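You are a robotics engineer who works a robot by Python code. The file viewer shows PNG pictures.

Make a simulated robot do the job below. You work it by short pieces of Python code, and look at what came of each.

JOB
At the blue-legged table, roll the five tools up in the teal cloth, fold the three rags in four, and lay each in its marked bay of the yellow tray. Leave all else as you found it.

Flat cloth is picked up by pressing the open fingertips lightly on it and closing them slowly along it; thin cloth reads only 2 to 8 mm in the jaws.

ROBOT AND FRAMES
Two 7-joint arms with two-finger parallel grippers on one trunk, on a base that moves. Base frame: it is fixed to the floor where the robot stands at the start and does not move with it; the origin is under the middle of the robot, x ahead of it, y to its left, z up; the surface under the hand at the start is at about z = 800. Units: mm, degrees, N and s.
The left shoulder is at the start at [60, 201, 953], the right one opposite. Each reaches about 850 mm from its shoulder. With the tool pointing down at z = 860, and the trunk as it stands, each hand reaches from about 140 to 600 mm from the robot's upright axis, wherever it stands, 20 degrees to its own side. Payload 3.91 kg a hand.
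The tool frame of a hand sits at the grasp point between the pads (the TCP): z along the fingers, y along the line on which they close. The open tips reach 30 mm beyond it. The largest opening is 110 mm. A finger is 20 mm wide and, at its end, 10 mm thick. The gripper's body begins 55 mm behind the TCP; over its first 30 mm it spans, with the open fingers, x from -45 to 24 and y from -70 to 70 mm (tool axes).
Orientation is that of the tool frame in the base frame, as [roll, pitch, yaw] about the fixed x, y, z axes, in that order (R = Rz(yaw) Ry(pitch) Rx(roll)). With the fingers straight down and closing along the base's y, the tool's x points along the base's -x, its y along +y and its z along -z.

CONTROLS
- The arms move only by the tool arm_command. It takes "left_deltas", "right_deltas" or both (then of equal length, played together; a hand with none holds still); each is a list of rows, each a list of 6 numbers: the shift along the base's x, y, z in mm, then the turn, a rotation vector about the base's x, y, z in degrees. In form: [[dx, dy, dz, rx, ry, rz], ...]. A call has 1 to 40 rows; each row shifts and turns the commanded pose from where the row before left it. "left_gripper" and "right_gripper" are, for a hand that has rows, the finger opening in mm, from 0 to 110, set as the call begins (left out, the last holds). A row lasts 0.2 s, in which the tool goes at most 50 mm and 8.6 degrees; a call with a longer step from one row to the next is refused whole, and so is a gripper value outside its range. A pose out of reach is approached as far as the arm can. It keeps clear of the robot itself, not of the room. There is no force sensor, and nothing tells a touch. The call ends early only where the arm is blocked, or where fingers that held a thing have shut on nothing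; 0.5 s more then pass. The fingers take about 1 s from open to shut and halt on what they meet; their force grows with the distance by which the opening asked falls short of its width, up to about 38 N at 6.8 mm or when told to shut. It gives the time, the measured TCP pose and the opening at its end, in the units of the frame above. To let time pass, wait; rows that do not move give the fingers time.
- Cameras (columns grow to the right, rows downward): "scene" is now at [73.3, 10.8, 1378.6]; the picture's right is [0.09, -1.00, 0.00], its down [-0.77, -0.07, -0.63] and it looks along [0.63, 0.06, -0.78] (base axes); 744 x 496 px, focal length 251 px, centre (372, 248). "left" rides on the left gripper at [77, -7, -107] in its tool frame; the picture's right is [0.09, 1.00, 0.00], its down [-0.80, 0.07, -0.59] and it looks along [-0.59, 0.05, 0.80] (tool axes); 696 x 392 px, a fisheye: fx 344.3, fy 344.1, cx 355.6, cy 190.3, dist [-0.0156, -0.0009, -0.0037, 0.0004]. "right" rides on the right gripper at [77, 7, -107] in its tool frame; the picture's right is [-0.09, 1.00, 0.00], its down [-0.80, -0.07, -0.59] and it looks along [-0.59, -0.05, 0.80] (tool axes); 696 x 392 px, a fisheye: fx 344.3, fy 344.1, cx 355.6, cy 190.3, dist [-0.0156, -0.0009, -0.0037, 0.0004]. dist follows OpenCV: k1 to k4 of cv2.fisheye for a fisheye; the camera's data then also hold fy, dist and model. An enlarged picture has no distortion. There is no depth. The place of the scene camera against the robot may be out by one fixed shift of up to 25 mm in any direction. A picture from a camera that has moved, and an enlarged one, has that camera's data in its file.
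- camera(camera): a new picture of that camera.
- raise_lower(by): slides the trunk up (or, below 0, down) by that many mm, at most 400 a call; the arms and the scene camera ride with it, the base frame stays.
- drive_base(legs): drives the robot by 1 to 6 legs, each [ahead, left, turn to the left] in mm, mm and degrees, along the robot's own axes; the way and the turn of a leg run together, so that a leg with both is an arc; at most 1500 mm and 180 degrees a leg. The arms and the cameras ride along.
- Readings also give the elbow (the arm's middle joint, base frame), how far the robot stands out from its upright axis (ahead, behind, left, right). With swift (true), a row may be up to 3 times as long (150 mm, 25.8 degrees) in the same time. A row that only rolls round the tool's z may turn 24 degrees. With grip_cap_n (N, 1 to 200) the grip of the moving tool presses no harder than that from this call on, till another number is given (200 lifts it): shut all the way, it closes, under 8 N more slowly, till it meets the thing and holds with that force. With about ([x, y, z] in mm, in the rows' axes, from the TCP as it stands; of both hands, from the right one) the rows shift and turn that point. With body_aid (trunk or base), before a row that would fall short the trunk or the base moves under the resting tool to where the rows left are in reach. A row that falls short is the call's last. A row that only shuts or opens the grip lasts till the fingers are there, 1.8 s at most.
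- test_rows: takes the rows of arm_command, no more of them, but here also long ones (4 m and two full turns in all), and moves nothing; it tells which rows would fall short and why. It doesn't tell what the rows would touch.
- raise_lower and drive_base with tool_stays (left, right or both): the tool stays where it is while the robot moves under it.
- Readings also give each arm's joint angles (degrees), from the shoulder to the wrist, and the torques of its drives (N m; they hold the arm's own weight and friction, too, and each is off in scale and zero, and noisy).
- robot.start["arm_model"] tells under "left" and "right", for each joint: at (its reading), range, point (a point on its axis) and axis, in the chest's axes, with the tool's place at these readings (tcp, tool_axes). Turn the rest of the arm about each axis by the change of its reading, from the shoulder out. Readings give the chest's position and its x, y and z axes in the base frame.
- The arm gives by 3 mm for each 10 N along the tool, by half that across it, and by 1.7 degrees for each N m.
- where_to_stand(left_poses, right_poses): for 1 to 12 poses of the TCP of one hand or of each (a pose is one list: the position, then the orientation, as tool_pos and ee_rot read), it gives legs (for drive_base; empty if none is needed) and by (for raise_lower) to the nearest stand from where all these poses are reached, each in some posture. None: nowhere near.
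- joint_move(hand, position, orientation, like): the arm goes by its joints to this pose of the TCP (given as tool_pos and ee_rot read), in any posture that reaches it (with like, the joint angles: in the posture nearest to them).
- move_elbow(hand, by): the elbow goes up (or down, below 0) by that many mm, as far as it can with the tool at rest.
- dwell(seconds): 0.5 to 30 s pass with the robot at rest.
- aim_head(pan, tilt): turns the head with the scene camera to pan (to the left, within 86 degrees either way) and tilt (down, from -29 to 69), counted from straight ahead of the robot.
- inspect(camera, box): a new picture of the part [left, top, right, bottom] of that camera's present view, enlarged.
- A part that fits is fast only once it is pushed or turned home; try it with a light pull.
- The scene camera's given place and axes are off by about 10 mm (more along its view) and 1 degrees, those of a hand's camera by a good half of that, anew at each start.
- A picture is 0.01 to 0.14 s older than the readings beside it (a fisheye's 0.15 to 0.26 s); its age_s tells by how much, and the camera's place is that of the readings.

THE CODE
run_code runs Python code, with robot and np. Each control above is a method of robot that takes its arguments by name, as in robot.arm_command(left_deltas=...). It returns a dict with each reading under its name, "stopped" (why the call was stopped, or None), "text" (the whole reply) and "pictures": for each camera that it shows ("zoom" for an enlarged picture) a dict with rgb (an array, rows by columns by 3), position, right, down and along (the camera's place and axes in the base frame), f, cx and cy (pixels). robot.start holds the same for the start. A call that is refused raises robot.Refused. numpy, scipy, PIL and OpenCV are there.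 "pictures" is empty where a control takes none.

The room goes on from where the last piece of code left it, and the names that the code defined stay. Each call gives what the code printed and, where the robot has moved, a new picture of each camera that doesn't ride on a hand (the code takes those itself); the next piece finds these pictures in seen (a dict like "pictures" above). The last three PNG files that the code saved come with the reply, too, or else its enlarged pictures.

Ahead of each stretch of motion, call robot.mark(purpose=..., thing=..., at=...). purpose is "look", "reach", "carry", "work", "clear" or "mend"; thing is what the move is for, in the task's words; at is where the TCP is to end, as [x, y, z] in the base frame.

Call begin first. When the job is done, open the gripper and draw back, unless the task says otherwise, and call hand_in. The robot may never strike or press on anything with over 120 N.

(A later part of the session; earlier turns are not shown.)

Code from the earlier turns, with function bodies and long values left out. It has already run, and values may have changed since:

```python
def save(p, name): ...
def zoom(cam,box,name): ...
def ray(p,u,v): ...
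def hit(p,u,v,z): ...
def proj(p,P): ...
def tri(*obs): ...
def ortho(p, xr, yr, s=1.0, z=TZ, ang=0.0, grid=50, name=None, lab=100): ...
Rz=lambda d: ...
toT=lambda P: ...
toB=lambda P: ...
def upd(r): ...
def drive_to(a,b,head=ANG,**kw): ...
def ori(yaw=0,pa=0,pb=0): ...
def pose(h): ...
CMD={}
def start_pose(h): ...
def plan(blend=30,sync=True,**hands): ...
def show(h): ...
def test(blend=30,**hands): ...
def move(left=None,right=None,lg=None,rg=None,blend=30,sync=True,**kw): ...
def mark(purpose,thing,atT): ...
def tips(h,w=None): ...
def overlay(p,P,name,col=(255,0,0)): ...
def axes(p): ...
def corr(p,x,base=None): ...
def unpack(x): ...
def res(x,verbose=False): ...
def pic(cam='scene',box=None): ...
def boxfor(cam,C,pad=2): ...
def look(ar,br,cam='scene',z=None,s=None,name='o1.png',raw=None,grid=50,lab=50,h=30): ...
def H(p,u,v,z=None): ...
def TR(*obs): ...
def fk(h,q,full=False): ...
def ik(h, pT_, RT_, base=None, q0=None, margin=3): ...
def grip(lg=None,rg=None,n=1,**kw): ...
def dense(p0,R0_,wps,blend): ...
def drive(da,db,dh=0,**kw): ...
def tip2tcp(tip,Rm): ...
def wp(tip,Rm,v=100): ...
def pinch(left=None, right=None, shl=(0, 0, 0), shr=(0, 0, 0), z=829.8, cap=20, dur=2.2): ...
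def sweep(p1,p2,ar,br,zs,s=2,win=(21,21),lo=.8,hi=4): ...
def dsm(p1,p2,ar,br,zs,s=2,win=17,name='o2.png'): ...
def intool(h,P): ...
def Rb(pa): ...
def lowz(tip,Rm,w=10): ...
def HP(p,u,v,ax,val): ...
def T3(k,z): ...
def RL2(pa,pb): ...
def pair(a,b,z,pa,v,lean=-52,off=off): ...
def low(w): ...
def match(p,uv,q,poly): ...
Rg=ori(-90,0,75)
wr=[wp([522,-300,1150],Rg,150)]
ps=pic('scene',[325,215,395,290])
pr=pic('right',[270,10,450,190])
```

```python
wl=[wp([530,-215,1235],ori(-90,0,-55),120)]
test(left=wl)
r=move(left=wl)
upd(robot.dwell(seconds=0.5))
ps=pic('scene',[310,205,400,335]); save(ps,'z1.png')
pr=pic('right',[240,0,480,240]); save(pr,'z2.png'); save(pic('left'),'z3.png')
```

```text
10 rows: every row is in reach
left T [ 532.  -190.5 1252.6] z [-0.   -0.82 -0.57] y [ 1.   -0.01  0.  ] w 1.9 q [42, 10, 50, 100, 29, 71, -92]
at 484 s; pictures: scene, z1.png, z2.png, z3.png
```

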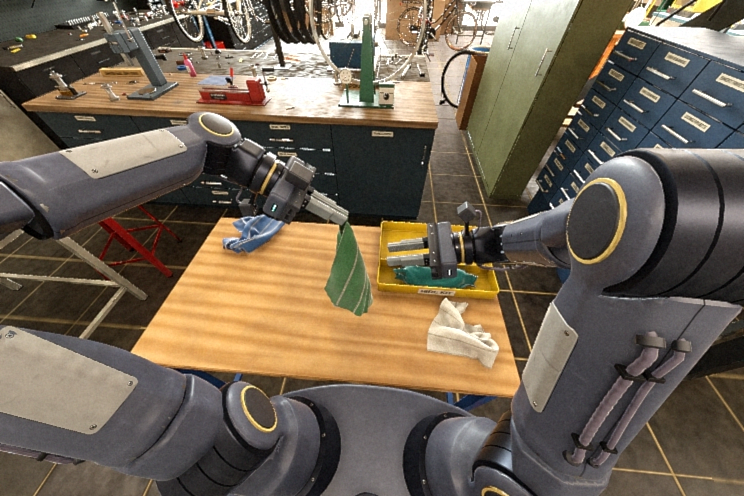

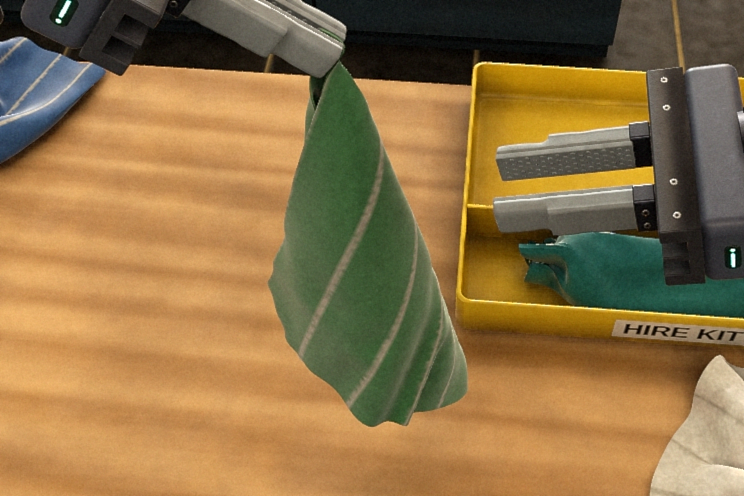

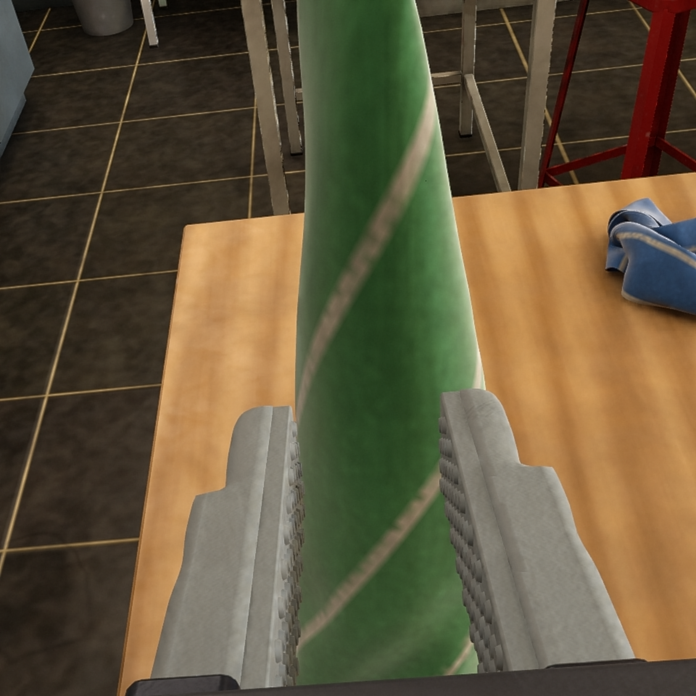

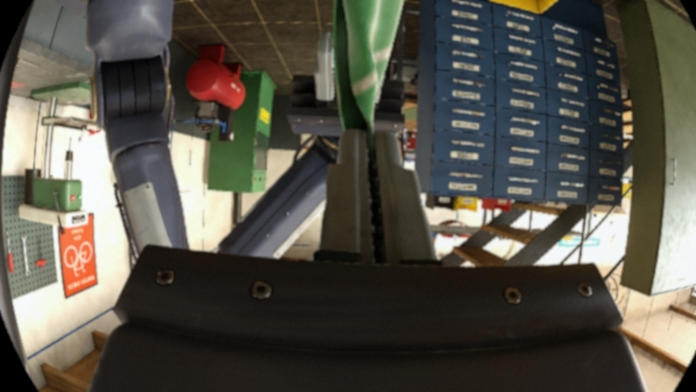

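```python
wl=[wp([525,-218,1235],Rz(30)@ori(-90,0,-20),120),wp([520,-220,1235],Rz(100)@ori(-90,0,12),120)]
test(left=wl)
r=move(left=wl,blend=3)
upd(robot.dwell(seconds=0.5))
ps=pic('scene',[310,205,400,335]); save(ps,'z1.png')
pr=pic('right',[240,0,480,240]); save(pr,'z2.png'); pl=pic('left',[260,20,460,220]); save(pl,'z3.png')
```

```text
17 rows: every row is in reach
left T [ 527.6 -219.6 1265.3] z [-0.21 -0.04 -0.98] y [-0.17  0.99 -0.  ] w 1.9 q [-5, 26, 39, 76, -21, 104, 54]
at 491 s; pictures: scene, z1.png, z2.png, z3.png
```

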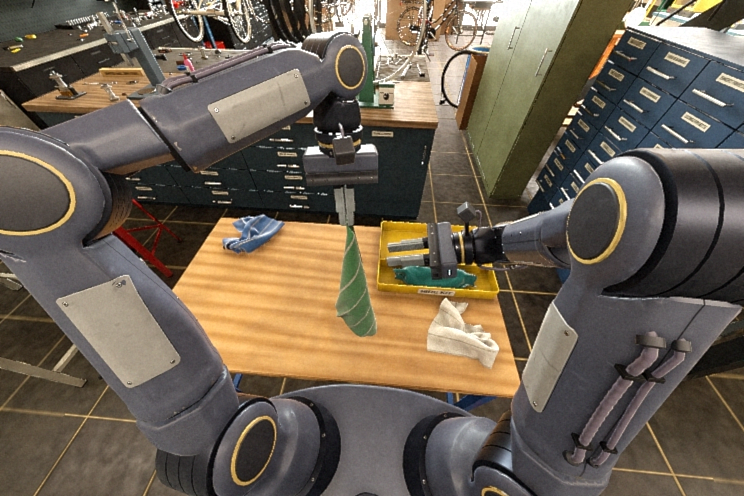

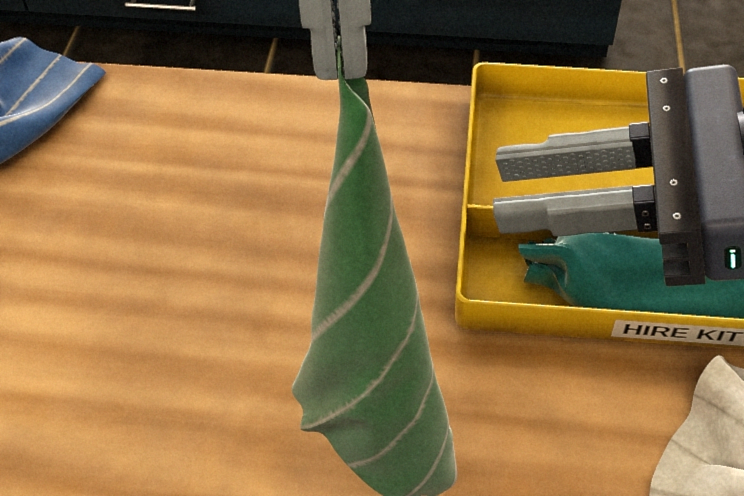

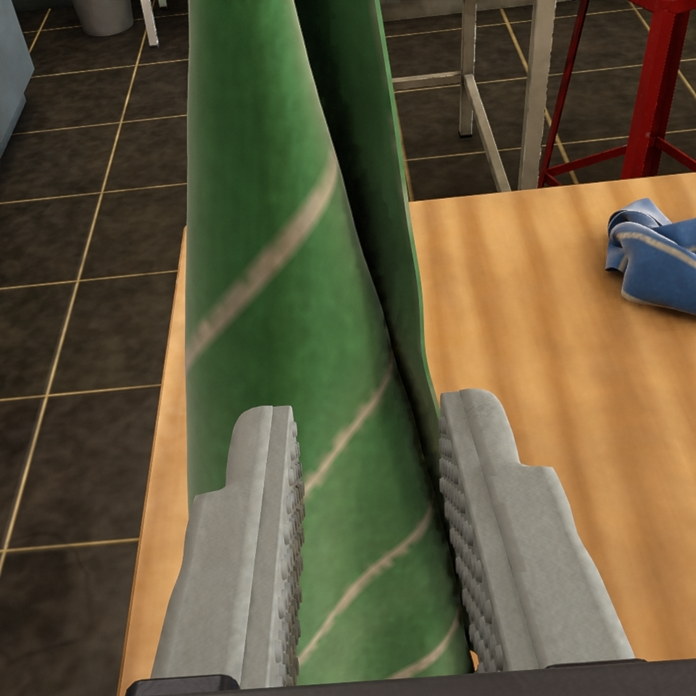

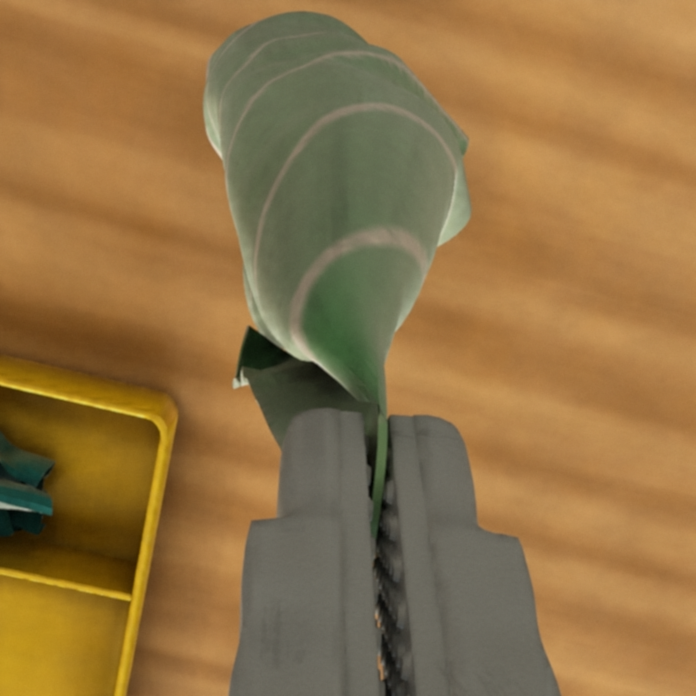

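```python
edge=[(378,0),(395,120),(410,220),(422,320),(432,400),(445,450),(470,660)]
for uv in[(278,440),(262,410),(243,368),(235,385),(248,327)]: print(uv,match(pl,uv,pr,edge))
for z in(935,950,965): print(H(pl,248,327,z))
pl=pic('left',[305,100,385,160]); save(pl,'z1.png')
```

```text
(278, 440) (array([ 531.9, -232.7, 1193.5]), 0.0, array([383.,  35.]))
(262, 410) (array([ 535.3, -236.4, 1163.3]), 0.0, array([406., 191.]))
(243, 368) (array([ 540.7, -243.1, 1106.6]), 0.0, array([433., 404.]))
(235, 385) (array([ 537.6, -243.4, 1138.8]), 0.0, array([420., 303.]))
(248, 327) (array([ 554.5, -246.6,  980.5]), 0.1, array([470., 660.]))
[ 563.1 -247.6  935. ]
[ 560.2 -247.3  950. ]
[ 557.3 -247.   965. ]
at 494 s; pictures: z1.png
```

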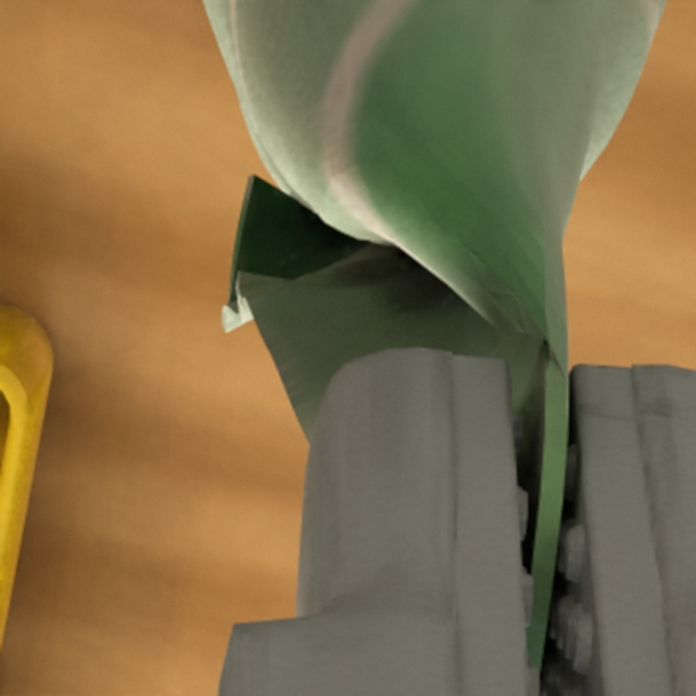

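```python
Rg=Rz(-20)@ori(-90,0,72)
wr=[wp([545,-285,972],Rg,170)]
mark('mend','green rag: second corner',wr[-1][0])
r=move(right=wr,rg=30)
pr=pic('right',[280,30,440,190]); save(pr,'z2.png'); pl=pic('left',[270,60,410,200]); save(pl,'z1.png')
```

```text
right T [ 534.4 -312.9  980.6] z [ 0.33  0.89 -0.31] y [ 0.94 -0.34  0.  ] w 30.5 q [-30, 60, -41, 127, 114, 84, 8]
at 496 s; pictures: scene, z2.png, z1.png
```

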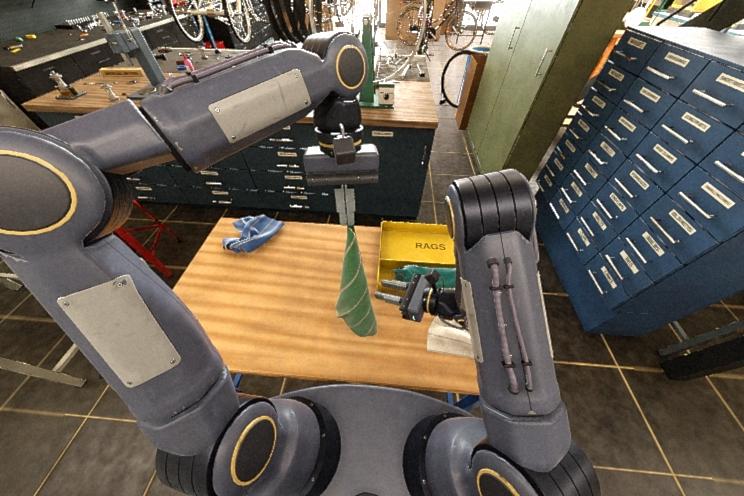

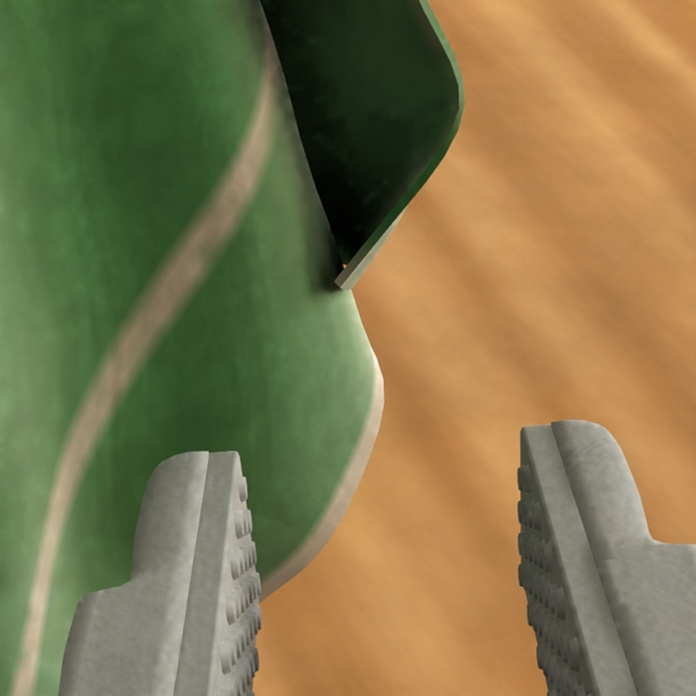

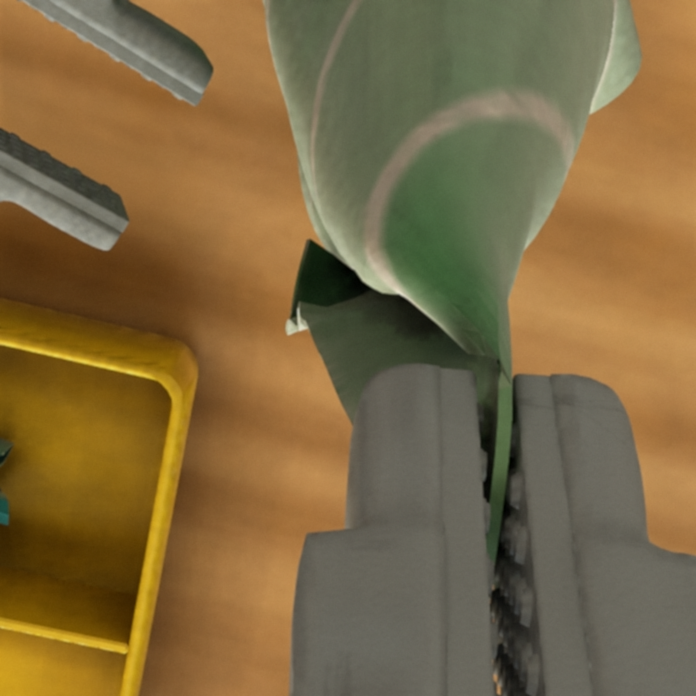

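```python
print('D',TR((pl,310,240),(pr,338,286)))
edge=[(338,286),(400,215),(440,165),(463,100),(450,55),(425,0)]
for uv in[(304,262),(298,290),(293,315),(287,325)]: print(uv,match(pl,uv,pr,edge))
sil=[(260,0),(290,110),(320,215),(340,275),(380,370)]
for uv in[(320,240),(340,262),(360,283),(385,293)]: print('B sil',uv,match(pl,uv,pr,sil))
```

```text
D (array([ 555.7, -245.6,  971.8]), [0.2, 0.2])
(304, 262) (array([ 560.3, -245.8,  975.5]), 0.1, array([366., 253.]))
(298, 290) (array([ 566.5, -245.8,  980.8]), 0.0, array([408., 205.]))
(293, 315) (array([ 571.6, -245.5,  985.9]), 0.0, array([443., 157.]))
(287, 325) (array([ 573.1, -246.4,  991.1]), 0.0, array([456., 119.]))
B sil (320, 240) (array([ 553.5, -243.2,  984.2]), 1.0, array([315., 198.]))
B sil (340, 262) (array([ 553.5, -237.2,  999.4]), 0.0, array([278.,  64.]))
B sil (360, 283) (array([ 555.1, -231.4, 1004.6]), 1.0, array([260.,   0.]))
B sil (385, 293) (array([ 556.8, -225.2, 1001.3]), 0.8, array([260.,   0.]))
at 496 s; pictures: none, as the robot has not moved
```

```python
E=np.array([575,-246,989.]); d=Rg[:,2]
r=move(right=[wp(E-16*d,Rg,80),wp(E+21*d,Rg,45)],rg=26,blend=5)
pr=pic('right',[280,30,440,190]); save(pr,'z2.png')
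grip(rg=0,n=5,grip_cap_n=20)
pr=pic('right',[280,30,440,190]); save(pr,'z3.png'); pl=pic('left',[270,60,410,200]); save(pl,'z1.png')
```

```text
right T [ 571.4 -255.2  992.1] z [ 0.33  0.89 -0.31] y [ 0.94 -0.34  0.  ] w 25.4 q [-36, 60, -36, 120, 120, 76, 16]
t 500.1 w 1.9 0.0
at 500 s; pictures: scene, z2.png, z3.png, z1.png
```

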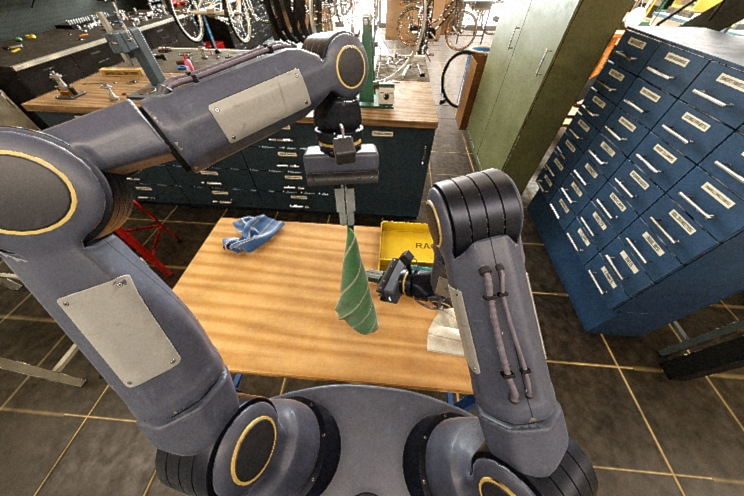

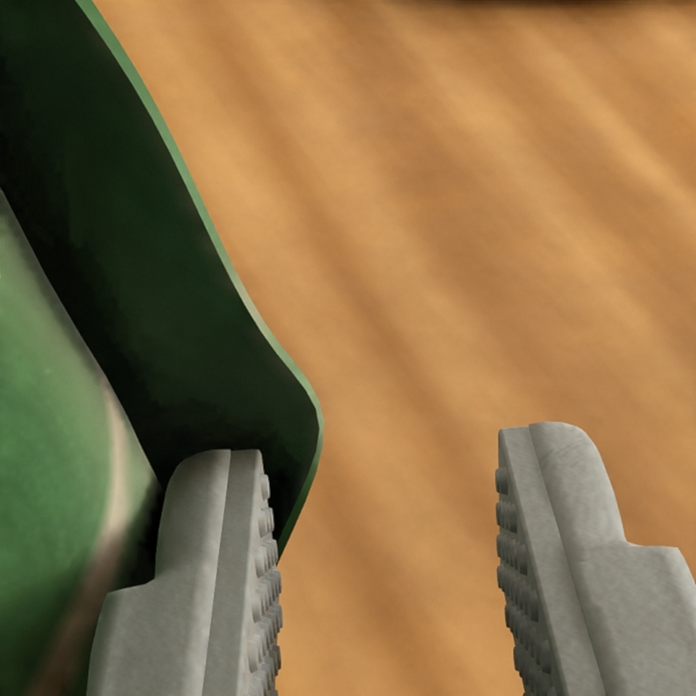

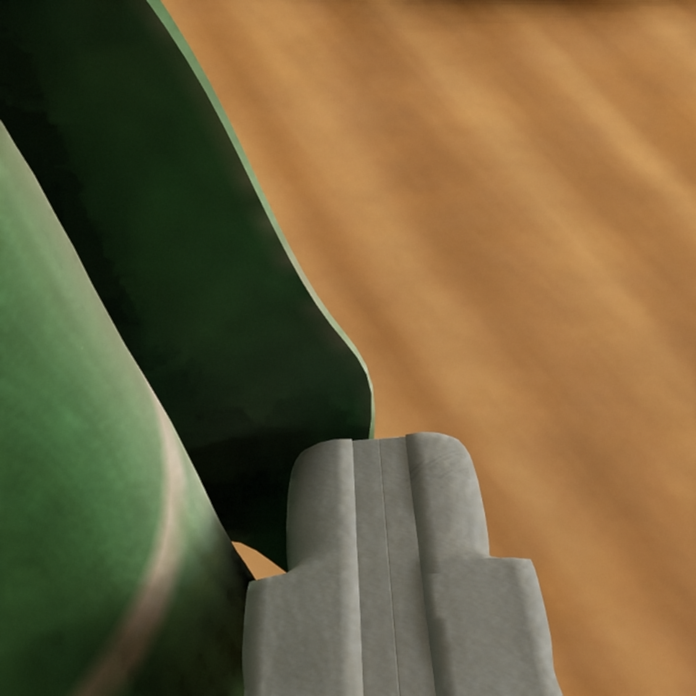

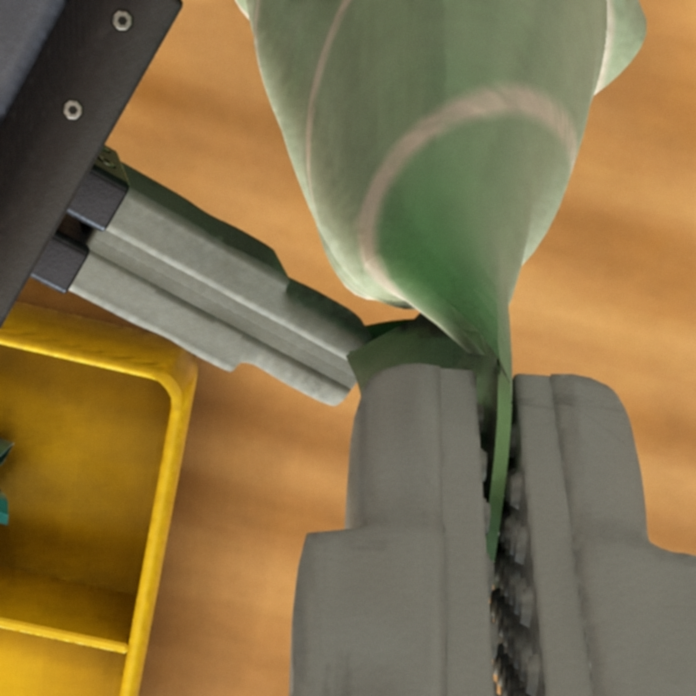

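```python
E2=np.array([573,-246,1012.])
r=move(right=[wp(E-2*d,Rg,60),wp(E2-16*d,Rg,60)],rg=26,blend=8)
upd(robot.dwell(seconds=0.5))
pr=pic('right',[280,30,440,190]); save(pr,'z2.png'); pl=pic('left',[270,60,410,200]); save(pl,'z1.png')
```

```text
right T [ 557.3 -288.  1026.1] z [ 0.32  0.89 -0.31] y [ 0.94 -0.34 -0.  ] w 25.9 q [-37, 52, -42, 125, 113, 76, 19]
at 503 s; pictures: scene, z2.png, z1.png
```

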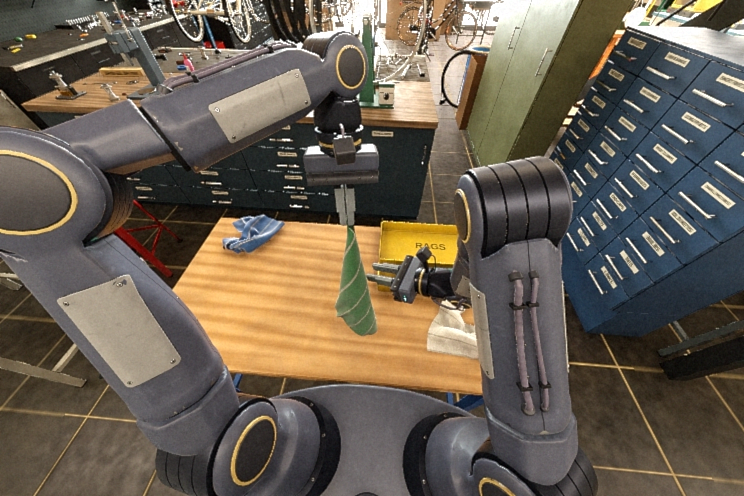

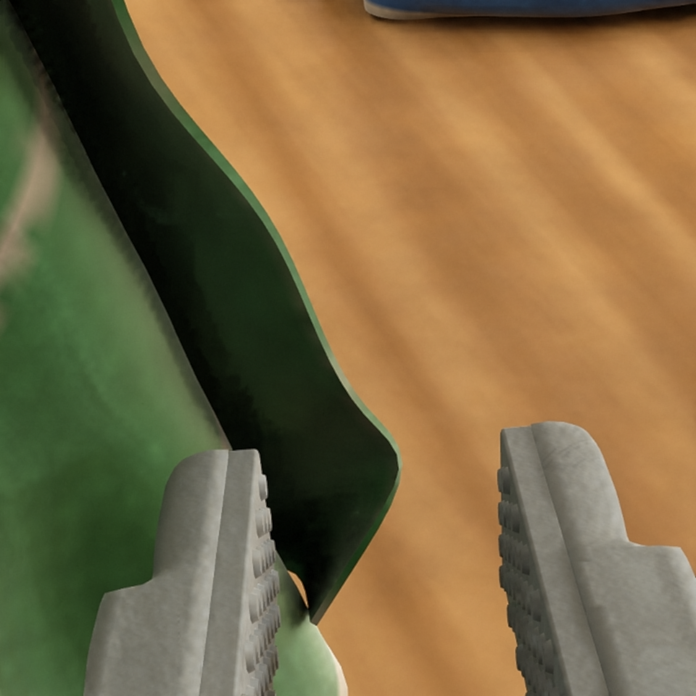

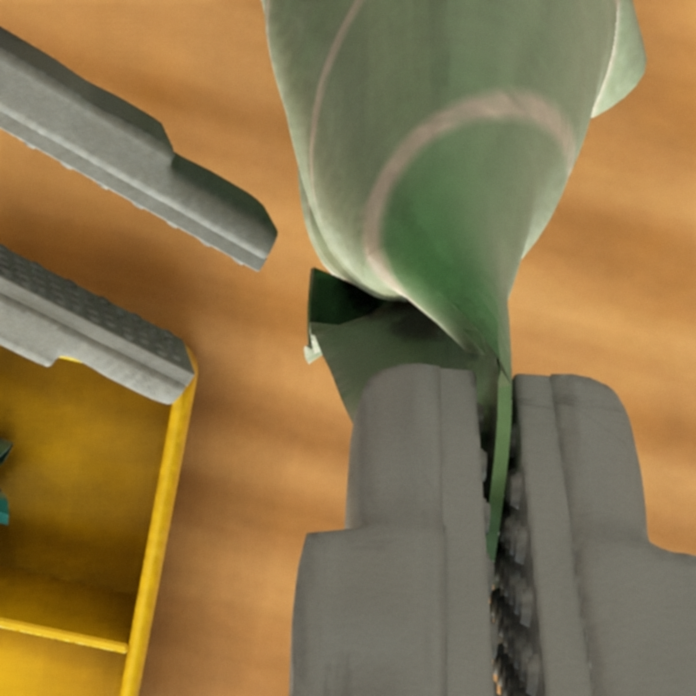

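```python
print('D',TR((pl,313,268),(pr,313,622)))
edge=[(313,622),(360,545),(399,468),(385,432),(345,380),(310,310),(275,230),(235,180),(165,95),(120,0)]
for uv in[(310,300),(308,325),(306,352)]: print(uv,match(pl,uv,pr,edge))
for uv in edge: print(uv,HP(pr,*uv,1,-242.).round(1))
for uv in[(10,0),(100,190),(150,280),(225,440),(290,570)]: print('B',HP(pr,*uv,1,-232.).round(1))
```

```text
D (array([ 561.3, -243.2,  978.4]), [0.6, 0.6])
(310, 300) (array([ 567.3, -242.2,  984.9]), 0.0, array([340., 577.]))
(308, 325) (array([ 572. , -241.3,  990.6]), 0.1, array([365., 535.]))
(306, 352) (array([ 570.6, -240.2, 1022.2]), 0.0, array([335., 360.]))
(313, 622) [ 562.3 -242.   977. ]
(360, 545) [ 570.8 -242.   989.7]
(399, 468) [ 577.4 -242.  1002. ]
(385, 432) [ 575.8 -242.  1009.3]
(345, 380) [ 571.1 -242.  1020.1]
(310, 310) [ 567.7 -242.  1032. ]
(275, 230) [ 565.  -242.  1043.7]
(235, 180) [ 561.5 -242.  1051.1]
(165, 95) [ 556.  -242.  1062.1]
(120, 0) [ 553.6 -242.  1071.9]
B [ 545.2 -232.  1069.8]
B [ 548.9 -232.  1048.1]
B [ 552.1 -232.  1035.3]
B [ 556.9 -232.  1007.6]
B [ 562.7 -232.   978.1]
at 503 s; pictures: none, as the robot has not moved
```

```python
E2=np.array([577.2,-246.4,1014.])
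r=move(right=[wp(E2-8*d,Rg,50),wp(E2+22*d,Rg,40),wp(E2+22*d+[5,0,-15],Rg,35)],blend=4)
pr=pic('right',[280,30,440,190]); save(pr,'z2.png'); pl=pic('left',[270,60,410,200]); save(pl,'z1.png')
```

```text
right T [ 579.3 -254.9 1001.3] z [ 0.32  0.89 -0.31] y [ 0.94 -0.34 -0.  ] w 25.9 q [-37, 59, -38, 118, 119, 75, 19]
at 506 s; pictures: scene, z2.png, z1.png
```

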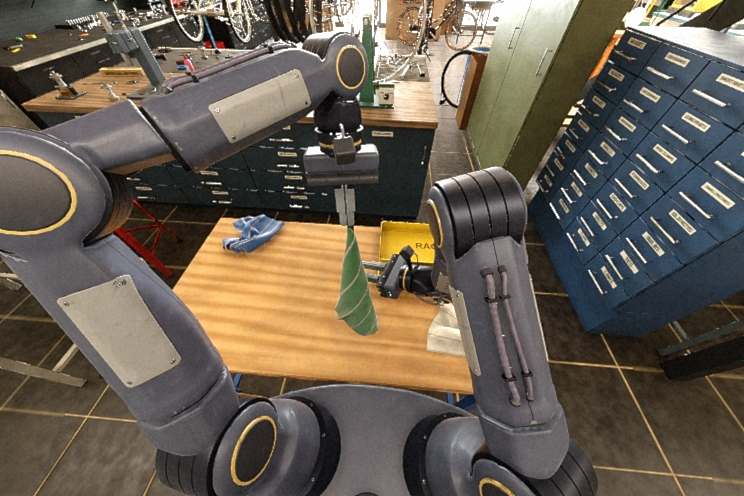

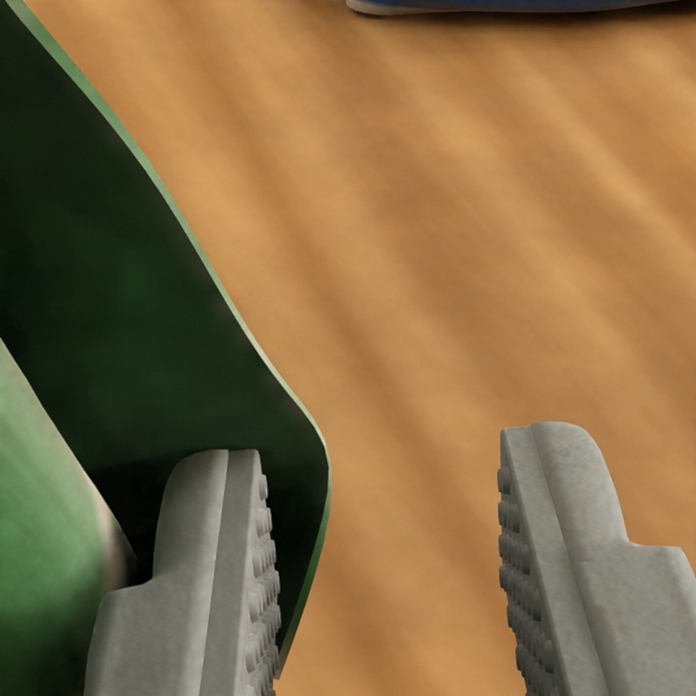

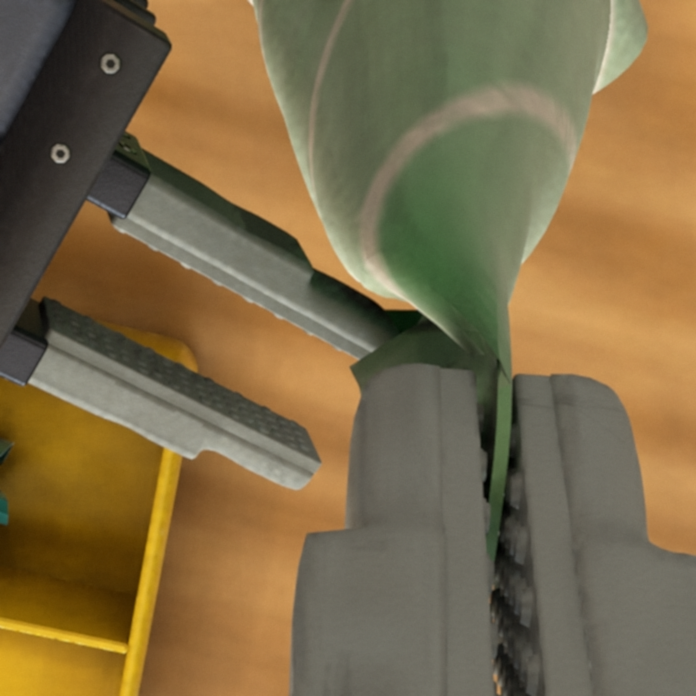

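```python
Rg=Rz(14)@ori(-90,0,72); d=Rg[:,2]
tip=np.array([570,-222,996.])+13*Rg[:,1]
r=move(right=[wp(tip,Rg,40)])
upd(robot.dwell(seconds=0.5))
pr=pic('right',[280,30,440,220]); save(pr,'z2.png'); pl=pic('left',[270,60,410,200]); save(pl,'z1.png')
```

```text
right T [ 589.5 -248.  1005.1] z [-0.23  0.92 -0.31] y [ 0.97  0.24 -0.  ] w 25.9 q [-31, 66, -39, 92, 86, 90, 32]
at 509 s; pictures: scene, z2.png, z1.png
```

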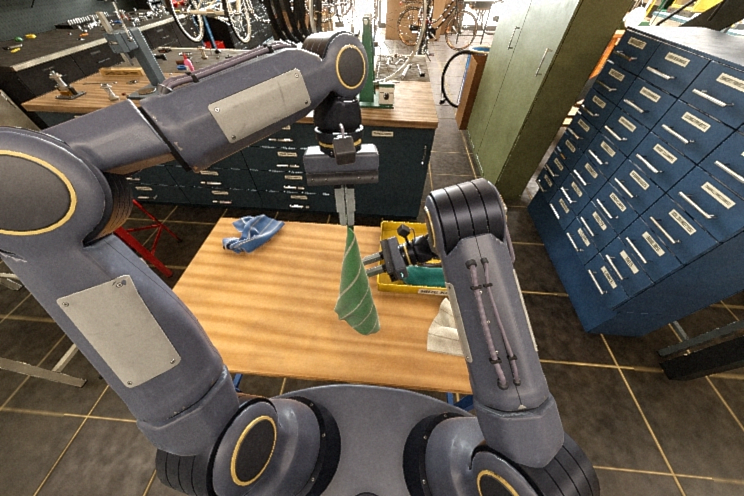

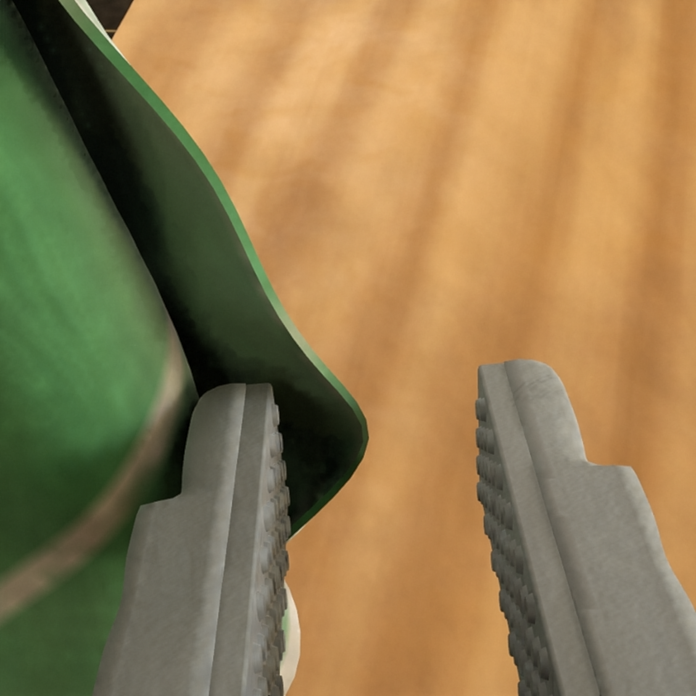

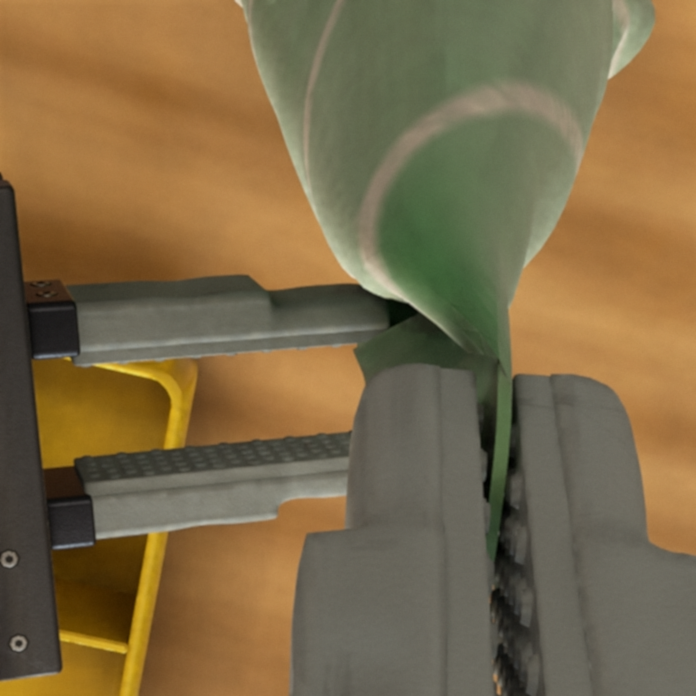

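```python
r=move(right=[wp(tip+[1,0,8]+30*d,Rg,110)])
upd(robot.dwell(seconds=0.5))
pr=pic('right',[280,30,440,220]); save(pr,'z2.png'); pl=pic('left',[270,60,450,240]); save(pl,'z1.png')
```

```text
right T [ 583.7 -219.8 1004.5] z [-0.23  0.92 -0.31] y [ 0.97  0.24 -0.  ] w 25.9 q [-34, 66, -38, 92, 88, 87, 32]
at 511 s; pictures: scene, z2.png, z1.png
```

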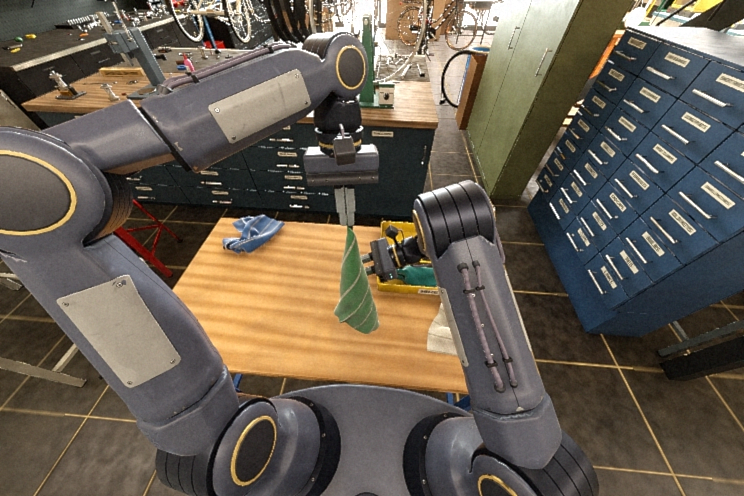

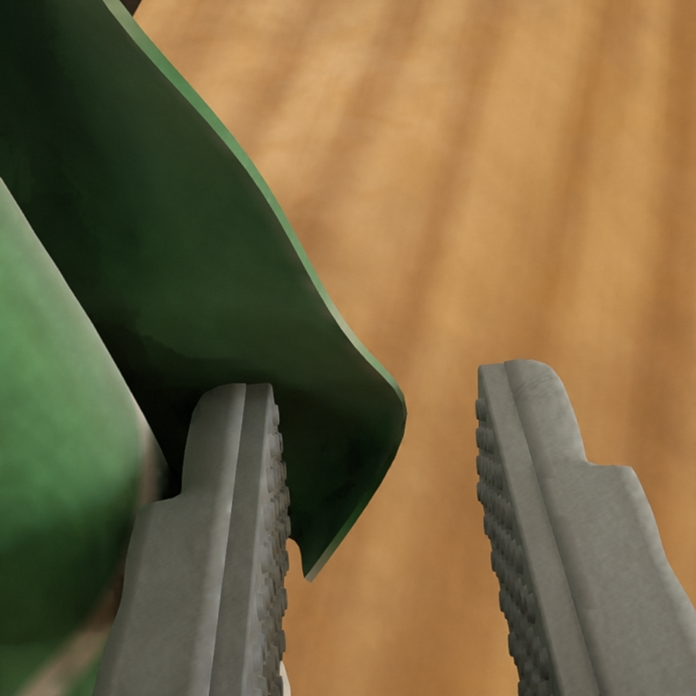

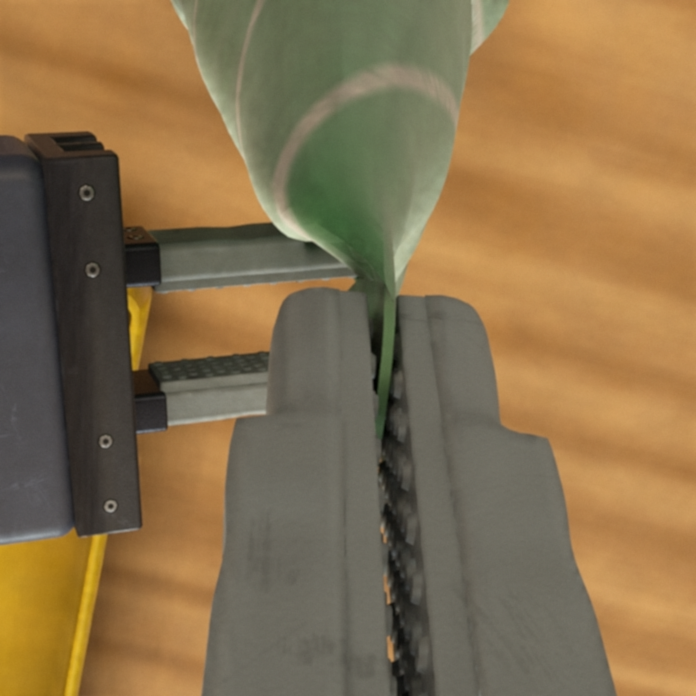

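```python
sh=-11*Rg[:,1]; n=5
upd(robot.arm_command(right_deltas=[list(toB(sh/n))+[0,0,0]]*n+[[0]*6]*2,right_gripper=0,grip_cap_n=7)); CMD['right']=(CMD['right'][0]+sh,CMD['right'][1])
grip(rg=0,grip_cap_n=25)
pr=pic('right',[280,30,440,220]); save(pr,'z2.png')
```

```text
t 513.7 w 1.9 1.9
at 514 s; pictures: scene, z2.png
```

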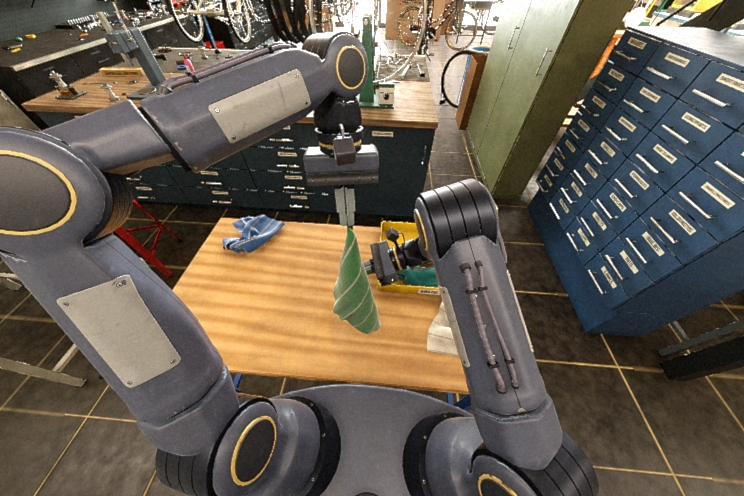

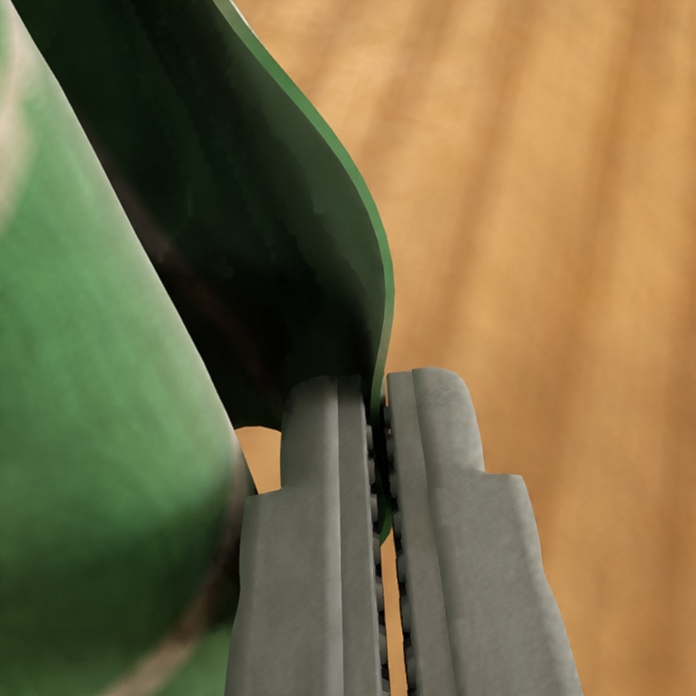

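```python
wl=[wp([512,-130,1240],Rz(40)@ori(-90,0,-25),130),wp([490,-5,1140],ori(-90,0,-58),130)]
wr=[wp([545,-285,1110],Rz(5)@ori(-90,0,45),130),wp([490,-257,1140],ori(-90,0,12),130)]
test(left=wl,right=wr,blend=50)
mark('mend','green rag: spread it',wr[-1][0])
r=move(left=wl,right=wr,blend=50)
ps=pic('scene',boxfor('scene',np.array([[490,60,1160],[490,-310,1160],[490,60,820],[490,-310,820]]))); save(ps,'z1.png')
pr=pic('right'); save(pr,'z2.png'); pl=pic('left'); save(pl,'z3.png')
```

```text
17 rows: every row is in reach
left T [ 491.2   19.8 1156.8] z [ 0.   -0.85 -0.53] y [ 1. -0.  0.] w 1.9 q [40, 14, 3, 96, 29, 94, -131]
right T [ 489.  -263.2 1170. ] z [ 0.    0.2  -0.98] y [ 1. -0.  0.] w 1.9 q [-71, 26, -39, 99, 10, 65, 119]
at 519 s; pictures: scene, z1.png, z2.png, z3.png
```

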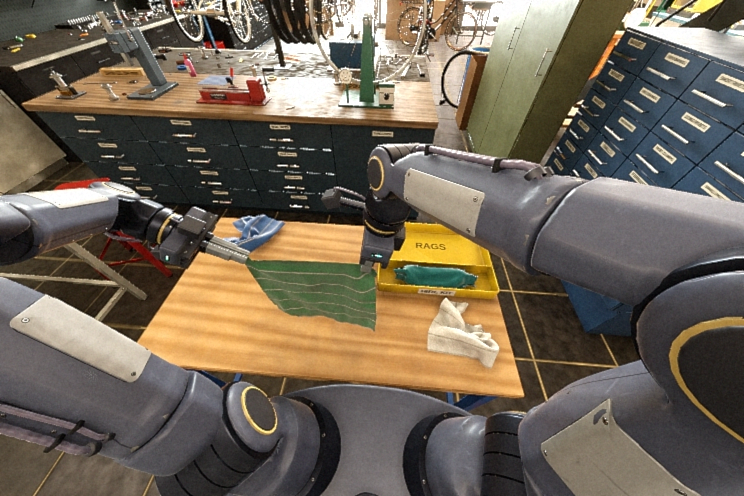

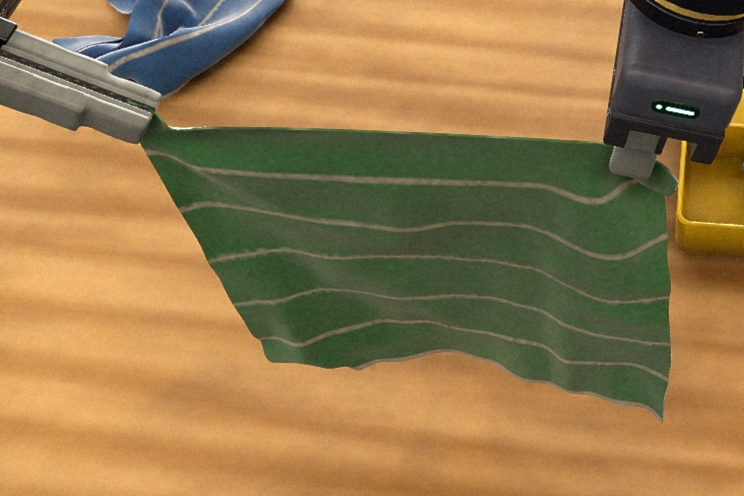

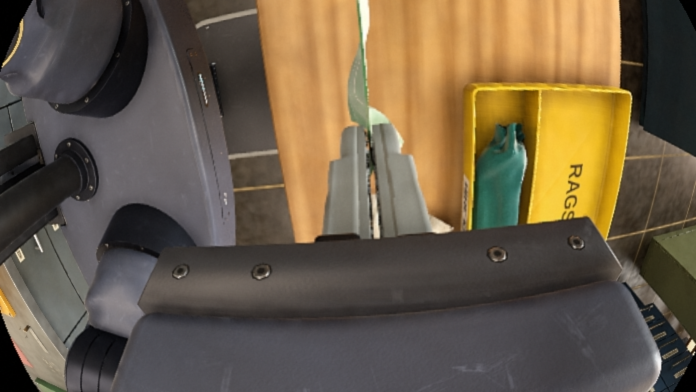

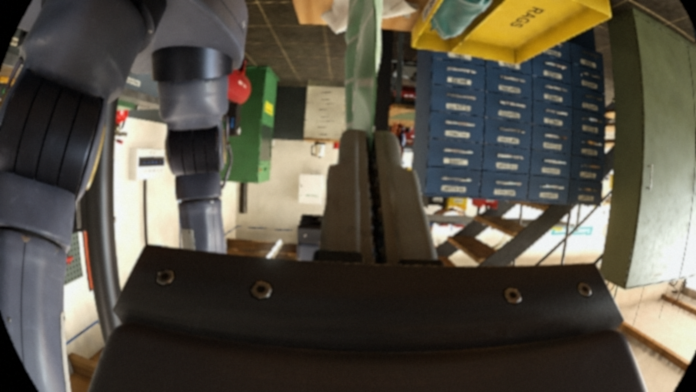

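```python
RLg=ori(-90,0,-58); RRg=ori(-90,0,12)
path=[(455,1102,150),(475,1084,120),(570,1052,140),(655,1008,140),(700,952,110)]
wl=[wp([a,19,z],RLg,v) for a,z,v in path]; wr=[wp([a,-232,z],RRg,v) for a,z,v in path]
def backfold(ae_l,ae_r,bl,br,RL_of,RR_of,dl=8,dr=5):
    # ae: a of the lower edge under each hand; d: depth of the tip below the held edge
    wl=[];wr=[]
    for h,f,v in[(125,.2,110),(85,.5,110),(45,.8,100),(17,1,70)]:
        g=-7 if h>20 else -17
        wl.append(wp([ae_l+g+h+dl*(h<20),bl,800+h-dl*(h>20)],RL_of(f),v)); wr.append(wp([ae_r+g+h+dr*(h<20),br,800+h-dr*(h>20)-2*(h<20)],RR_of(f),v))
    return wl,wr
RLf=lambda f: Rb(18*f)@ori(-90,0,-58+14*f); RRf=lambda f: Rb(35*f)@ori(-90,0,12)
w2=backfold(530,530,19,-232,RLf,RRf)
test(left=wl+w2[0],right=wr+w2[1],blend=25)
```

```text
26 rows: every row is in reach
at 521 s; pictures: scene
```

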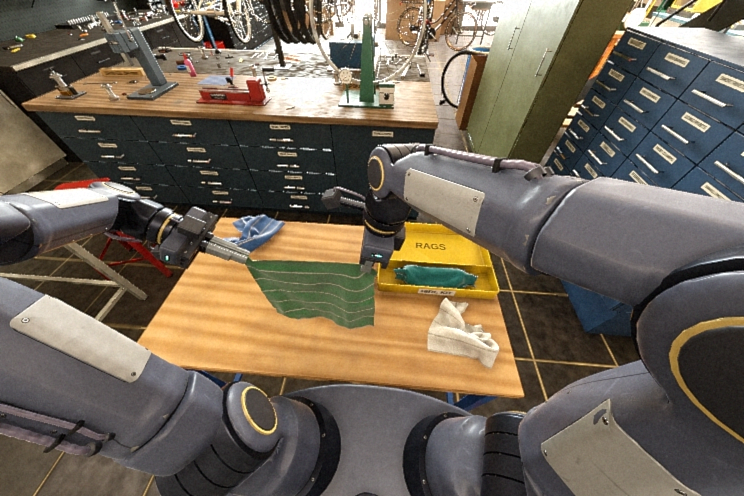

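```python
mark('work','green rag: lay its lower half on the table',wr[-1][0])
r=move(left=wl,right=wr,blend=30)
p=look((460,740),(-290,70),raw='z1.png',h=160,grid=20,lab=40)
save(pic('right'),'z2.png')
```

```text
left T [702.1  44.2 968.8] z [-0.01 -0.85 -0.53] y [ 1.   -0.01  0.  ] w 1.9 q [34, 63, 5, 46, 28, 92, -125]
right T [ 699.6 -238.8  981.4] z [ 0.    0.21 -0.98] y [ 1. -0.  0.] w 1.9 q [-37, 66, -28, 64, 21, 58, 102]
at 525 s; pictures: scene, z1.png, o1.png, z2.png
```

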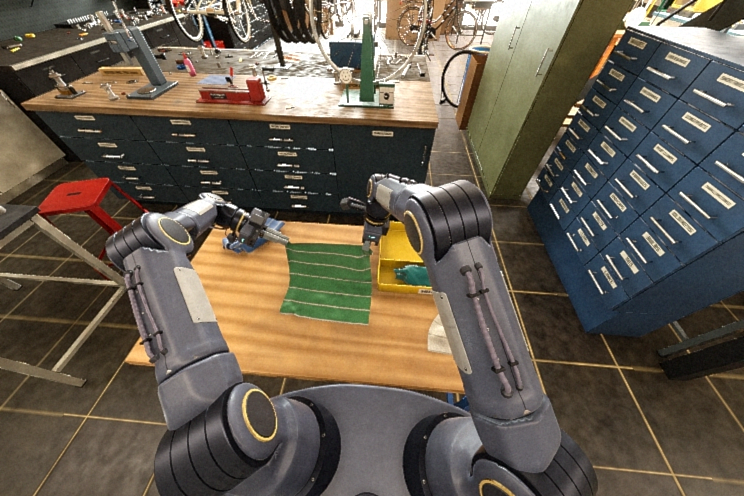

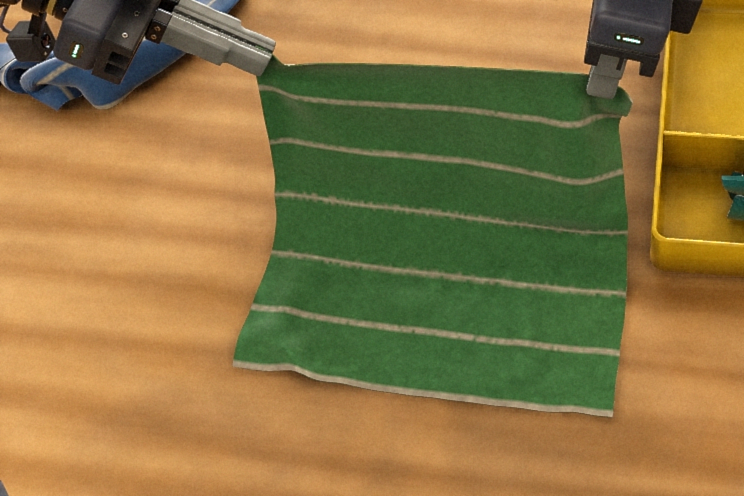

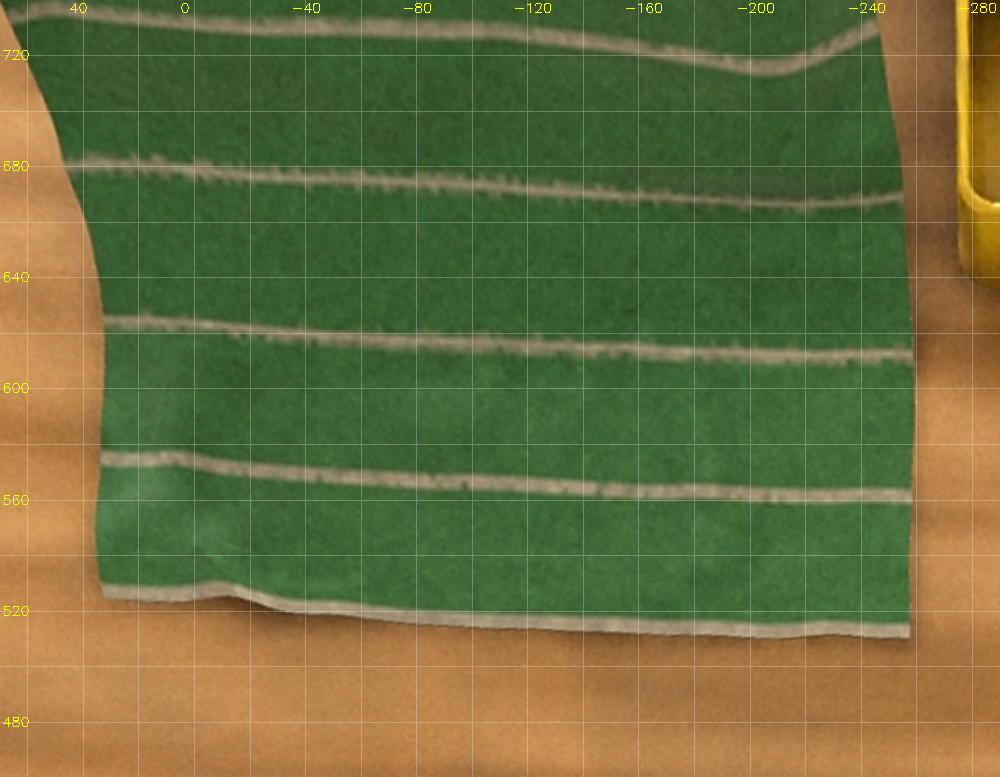

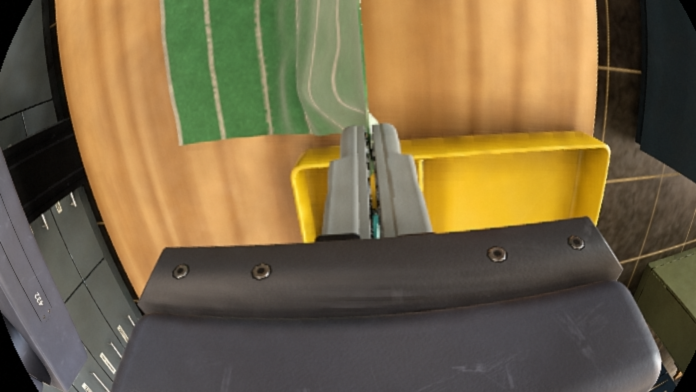

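```python
wl,wr=backfold(523,511,19,-232,RLf,RRf)
print([(w[0]+30*w[1][:,2]).round() for w in wl],[(w[0]+30*w[1][:,2]).round() for w in wr])
mark('work','green rag: first fold',wr[-1][0])
r=move(left=wl[:3],right=wr[:3],blend=25)
p=look((480,720),(-290,70),raw='z1.png',h=60,grid=20,lab=40)
save(pic('right'),'z2.png')
```

```text
[array([641.,  19., 917.]), array([601.,  19., 877.]), array([561.,  19., 837.]), array([531.,  19., 817.])] [array([ 629., -232.,  920.]), array([ 589., -232.,  880.]), array([ 549., -232.,  840.]), array([ 516., -232.,  815.])]
left T [557.   39.8 858.4] z [ 0.17 -0.73 -0.66] y [ 0.97 -0.    0.25] w 1.9 q [48, 52, 6, 91, 28, 54, -162]
right T [ 533.9 -239.4  866.7] z [ 0.46  0.21 -0.86] y [ 0.88 -0.    0.47] w 1.9 q [-49, 65, -16, 117, 27, -20, 100]
at 528 s; pictures: scene, z1.png, o1.png, z2.png
```

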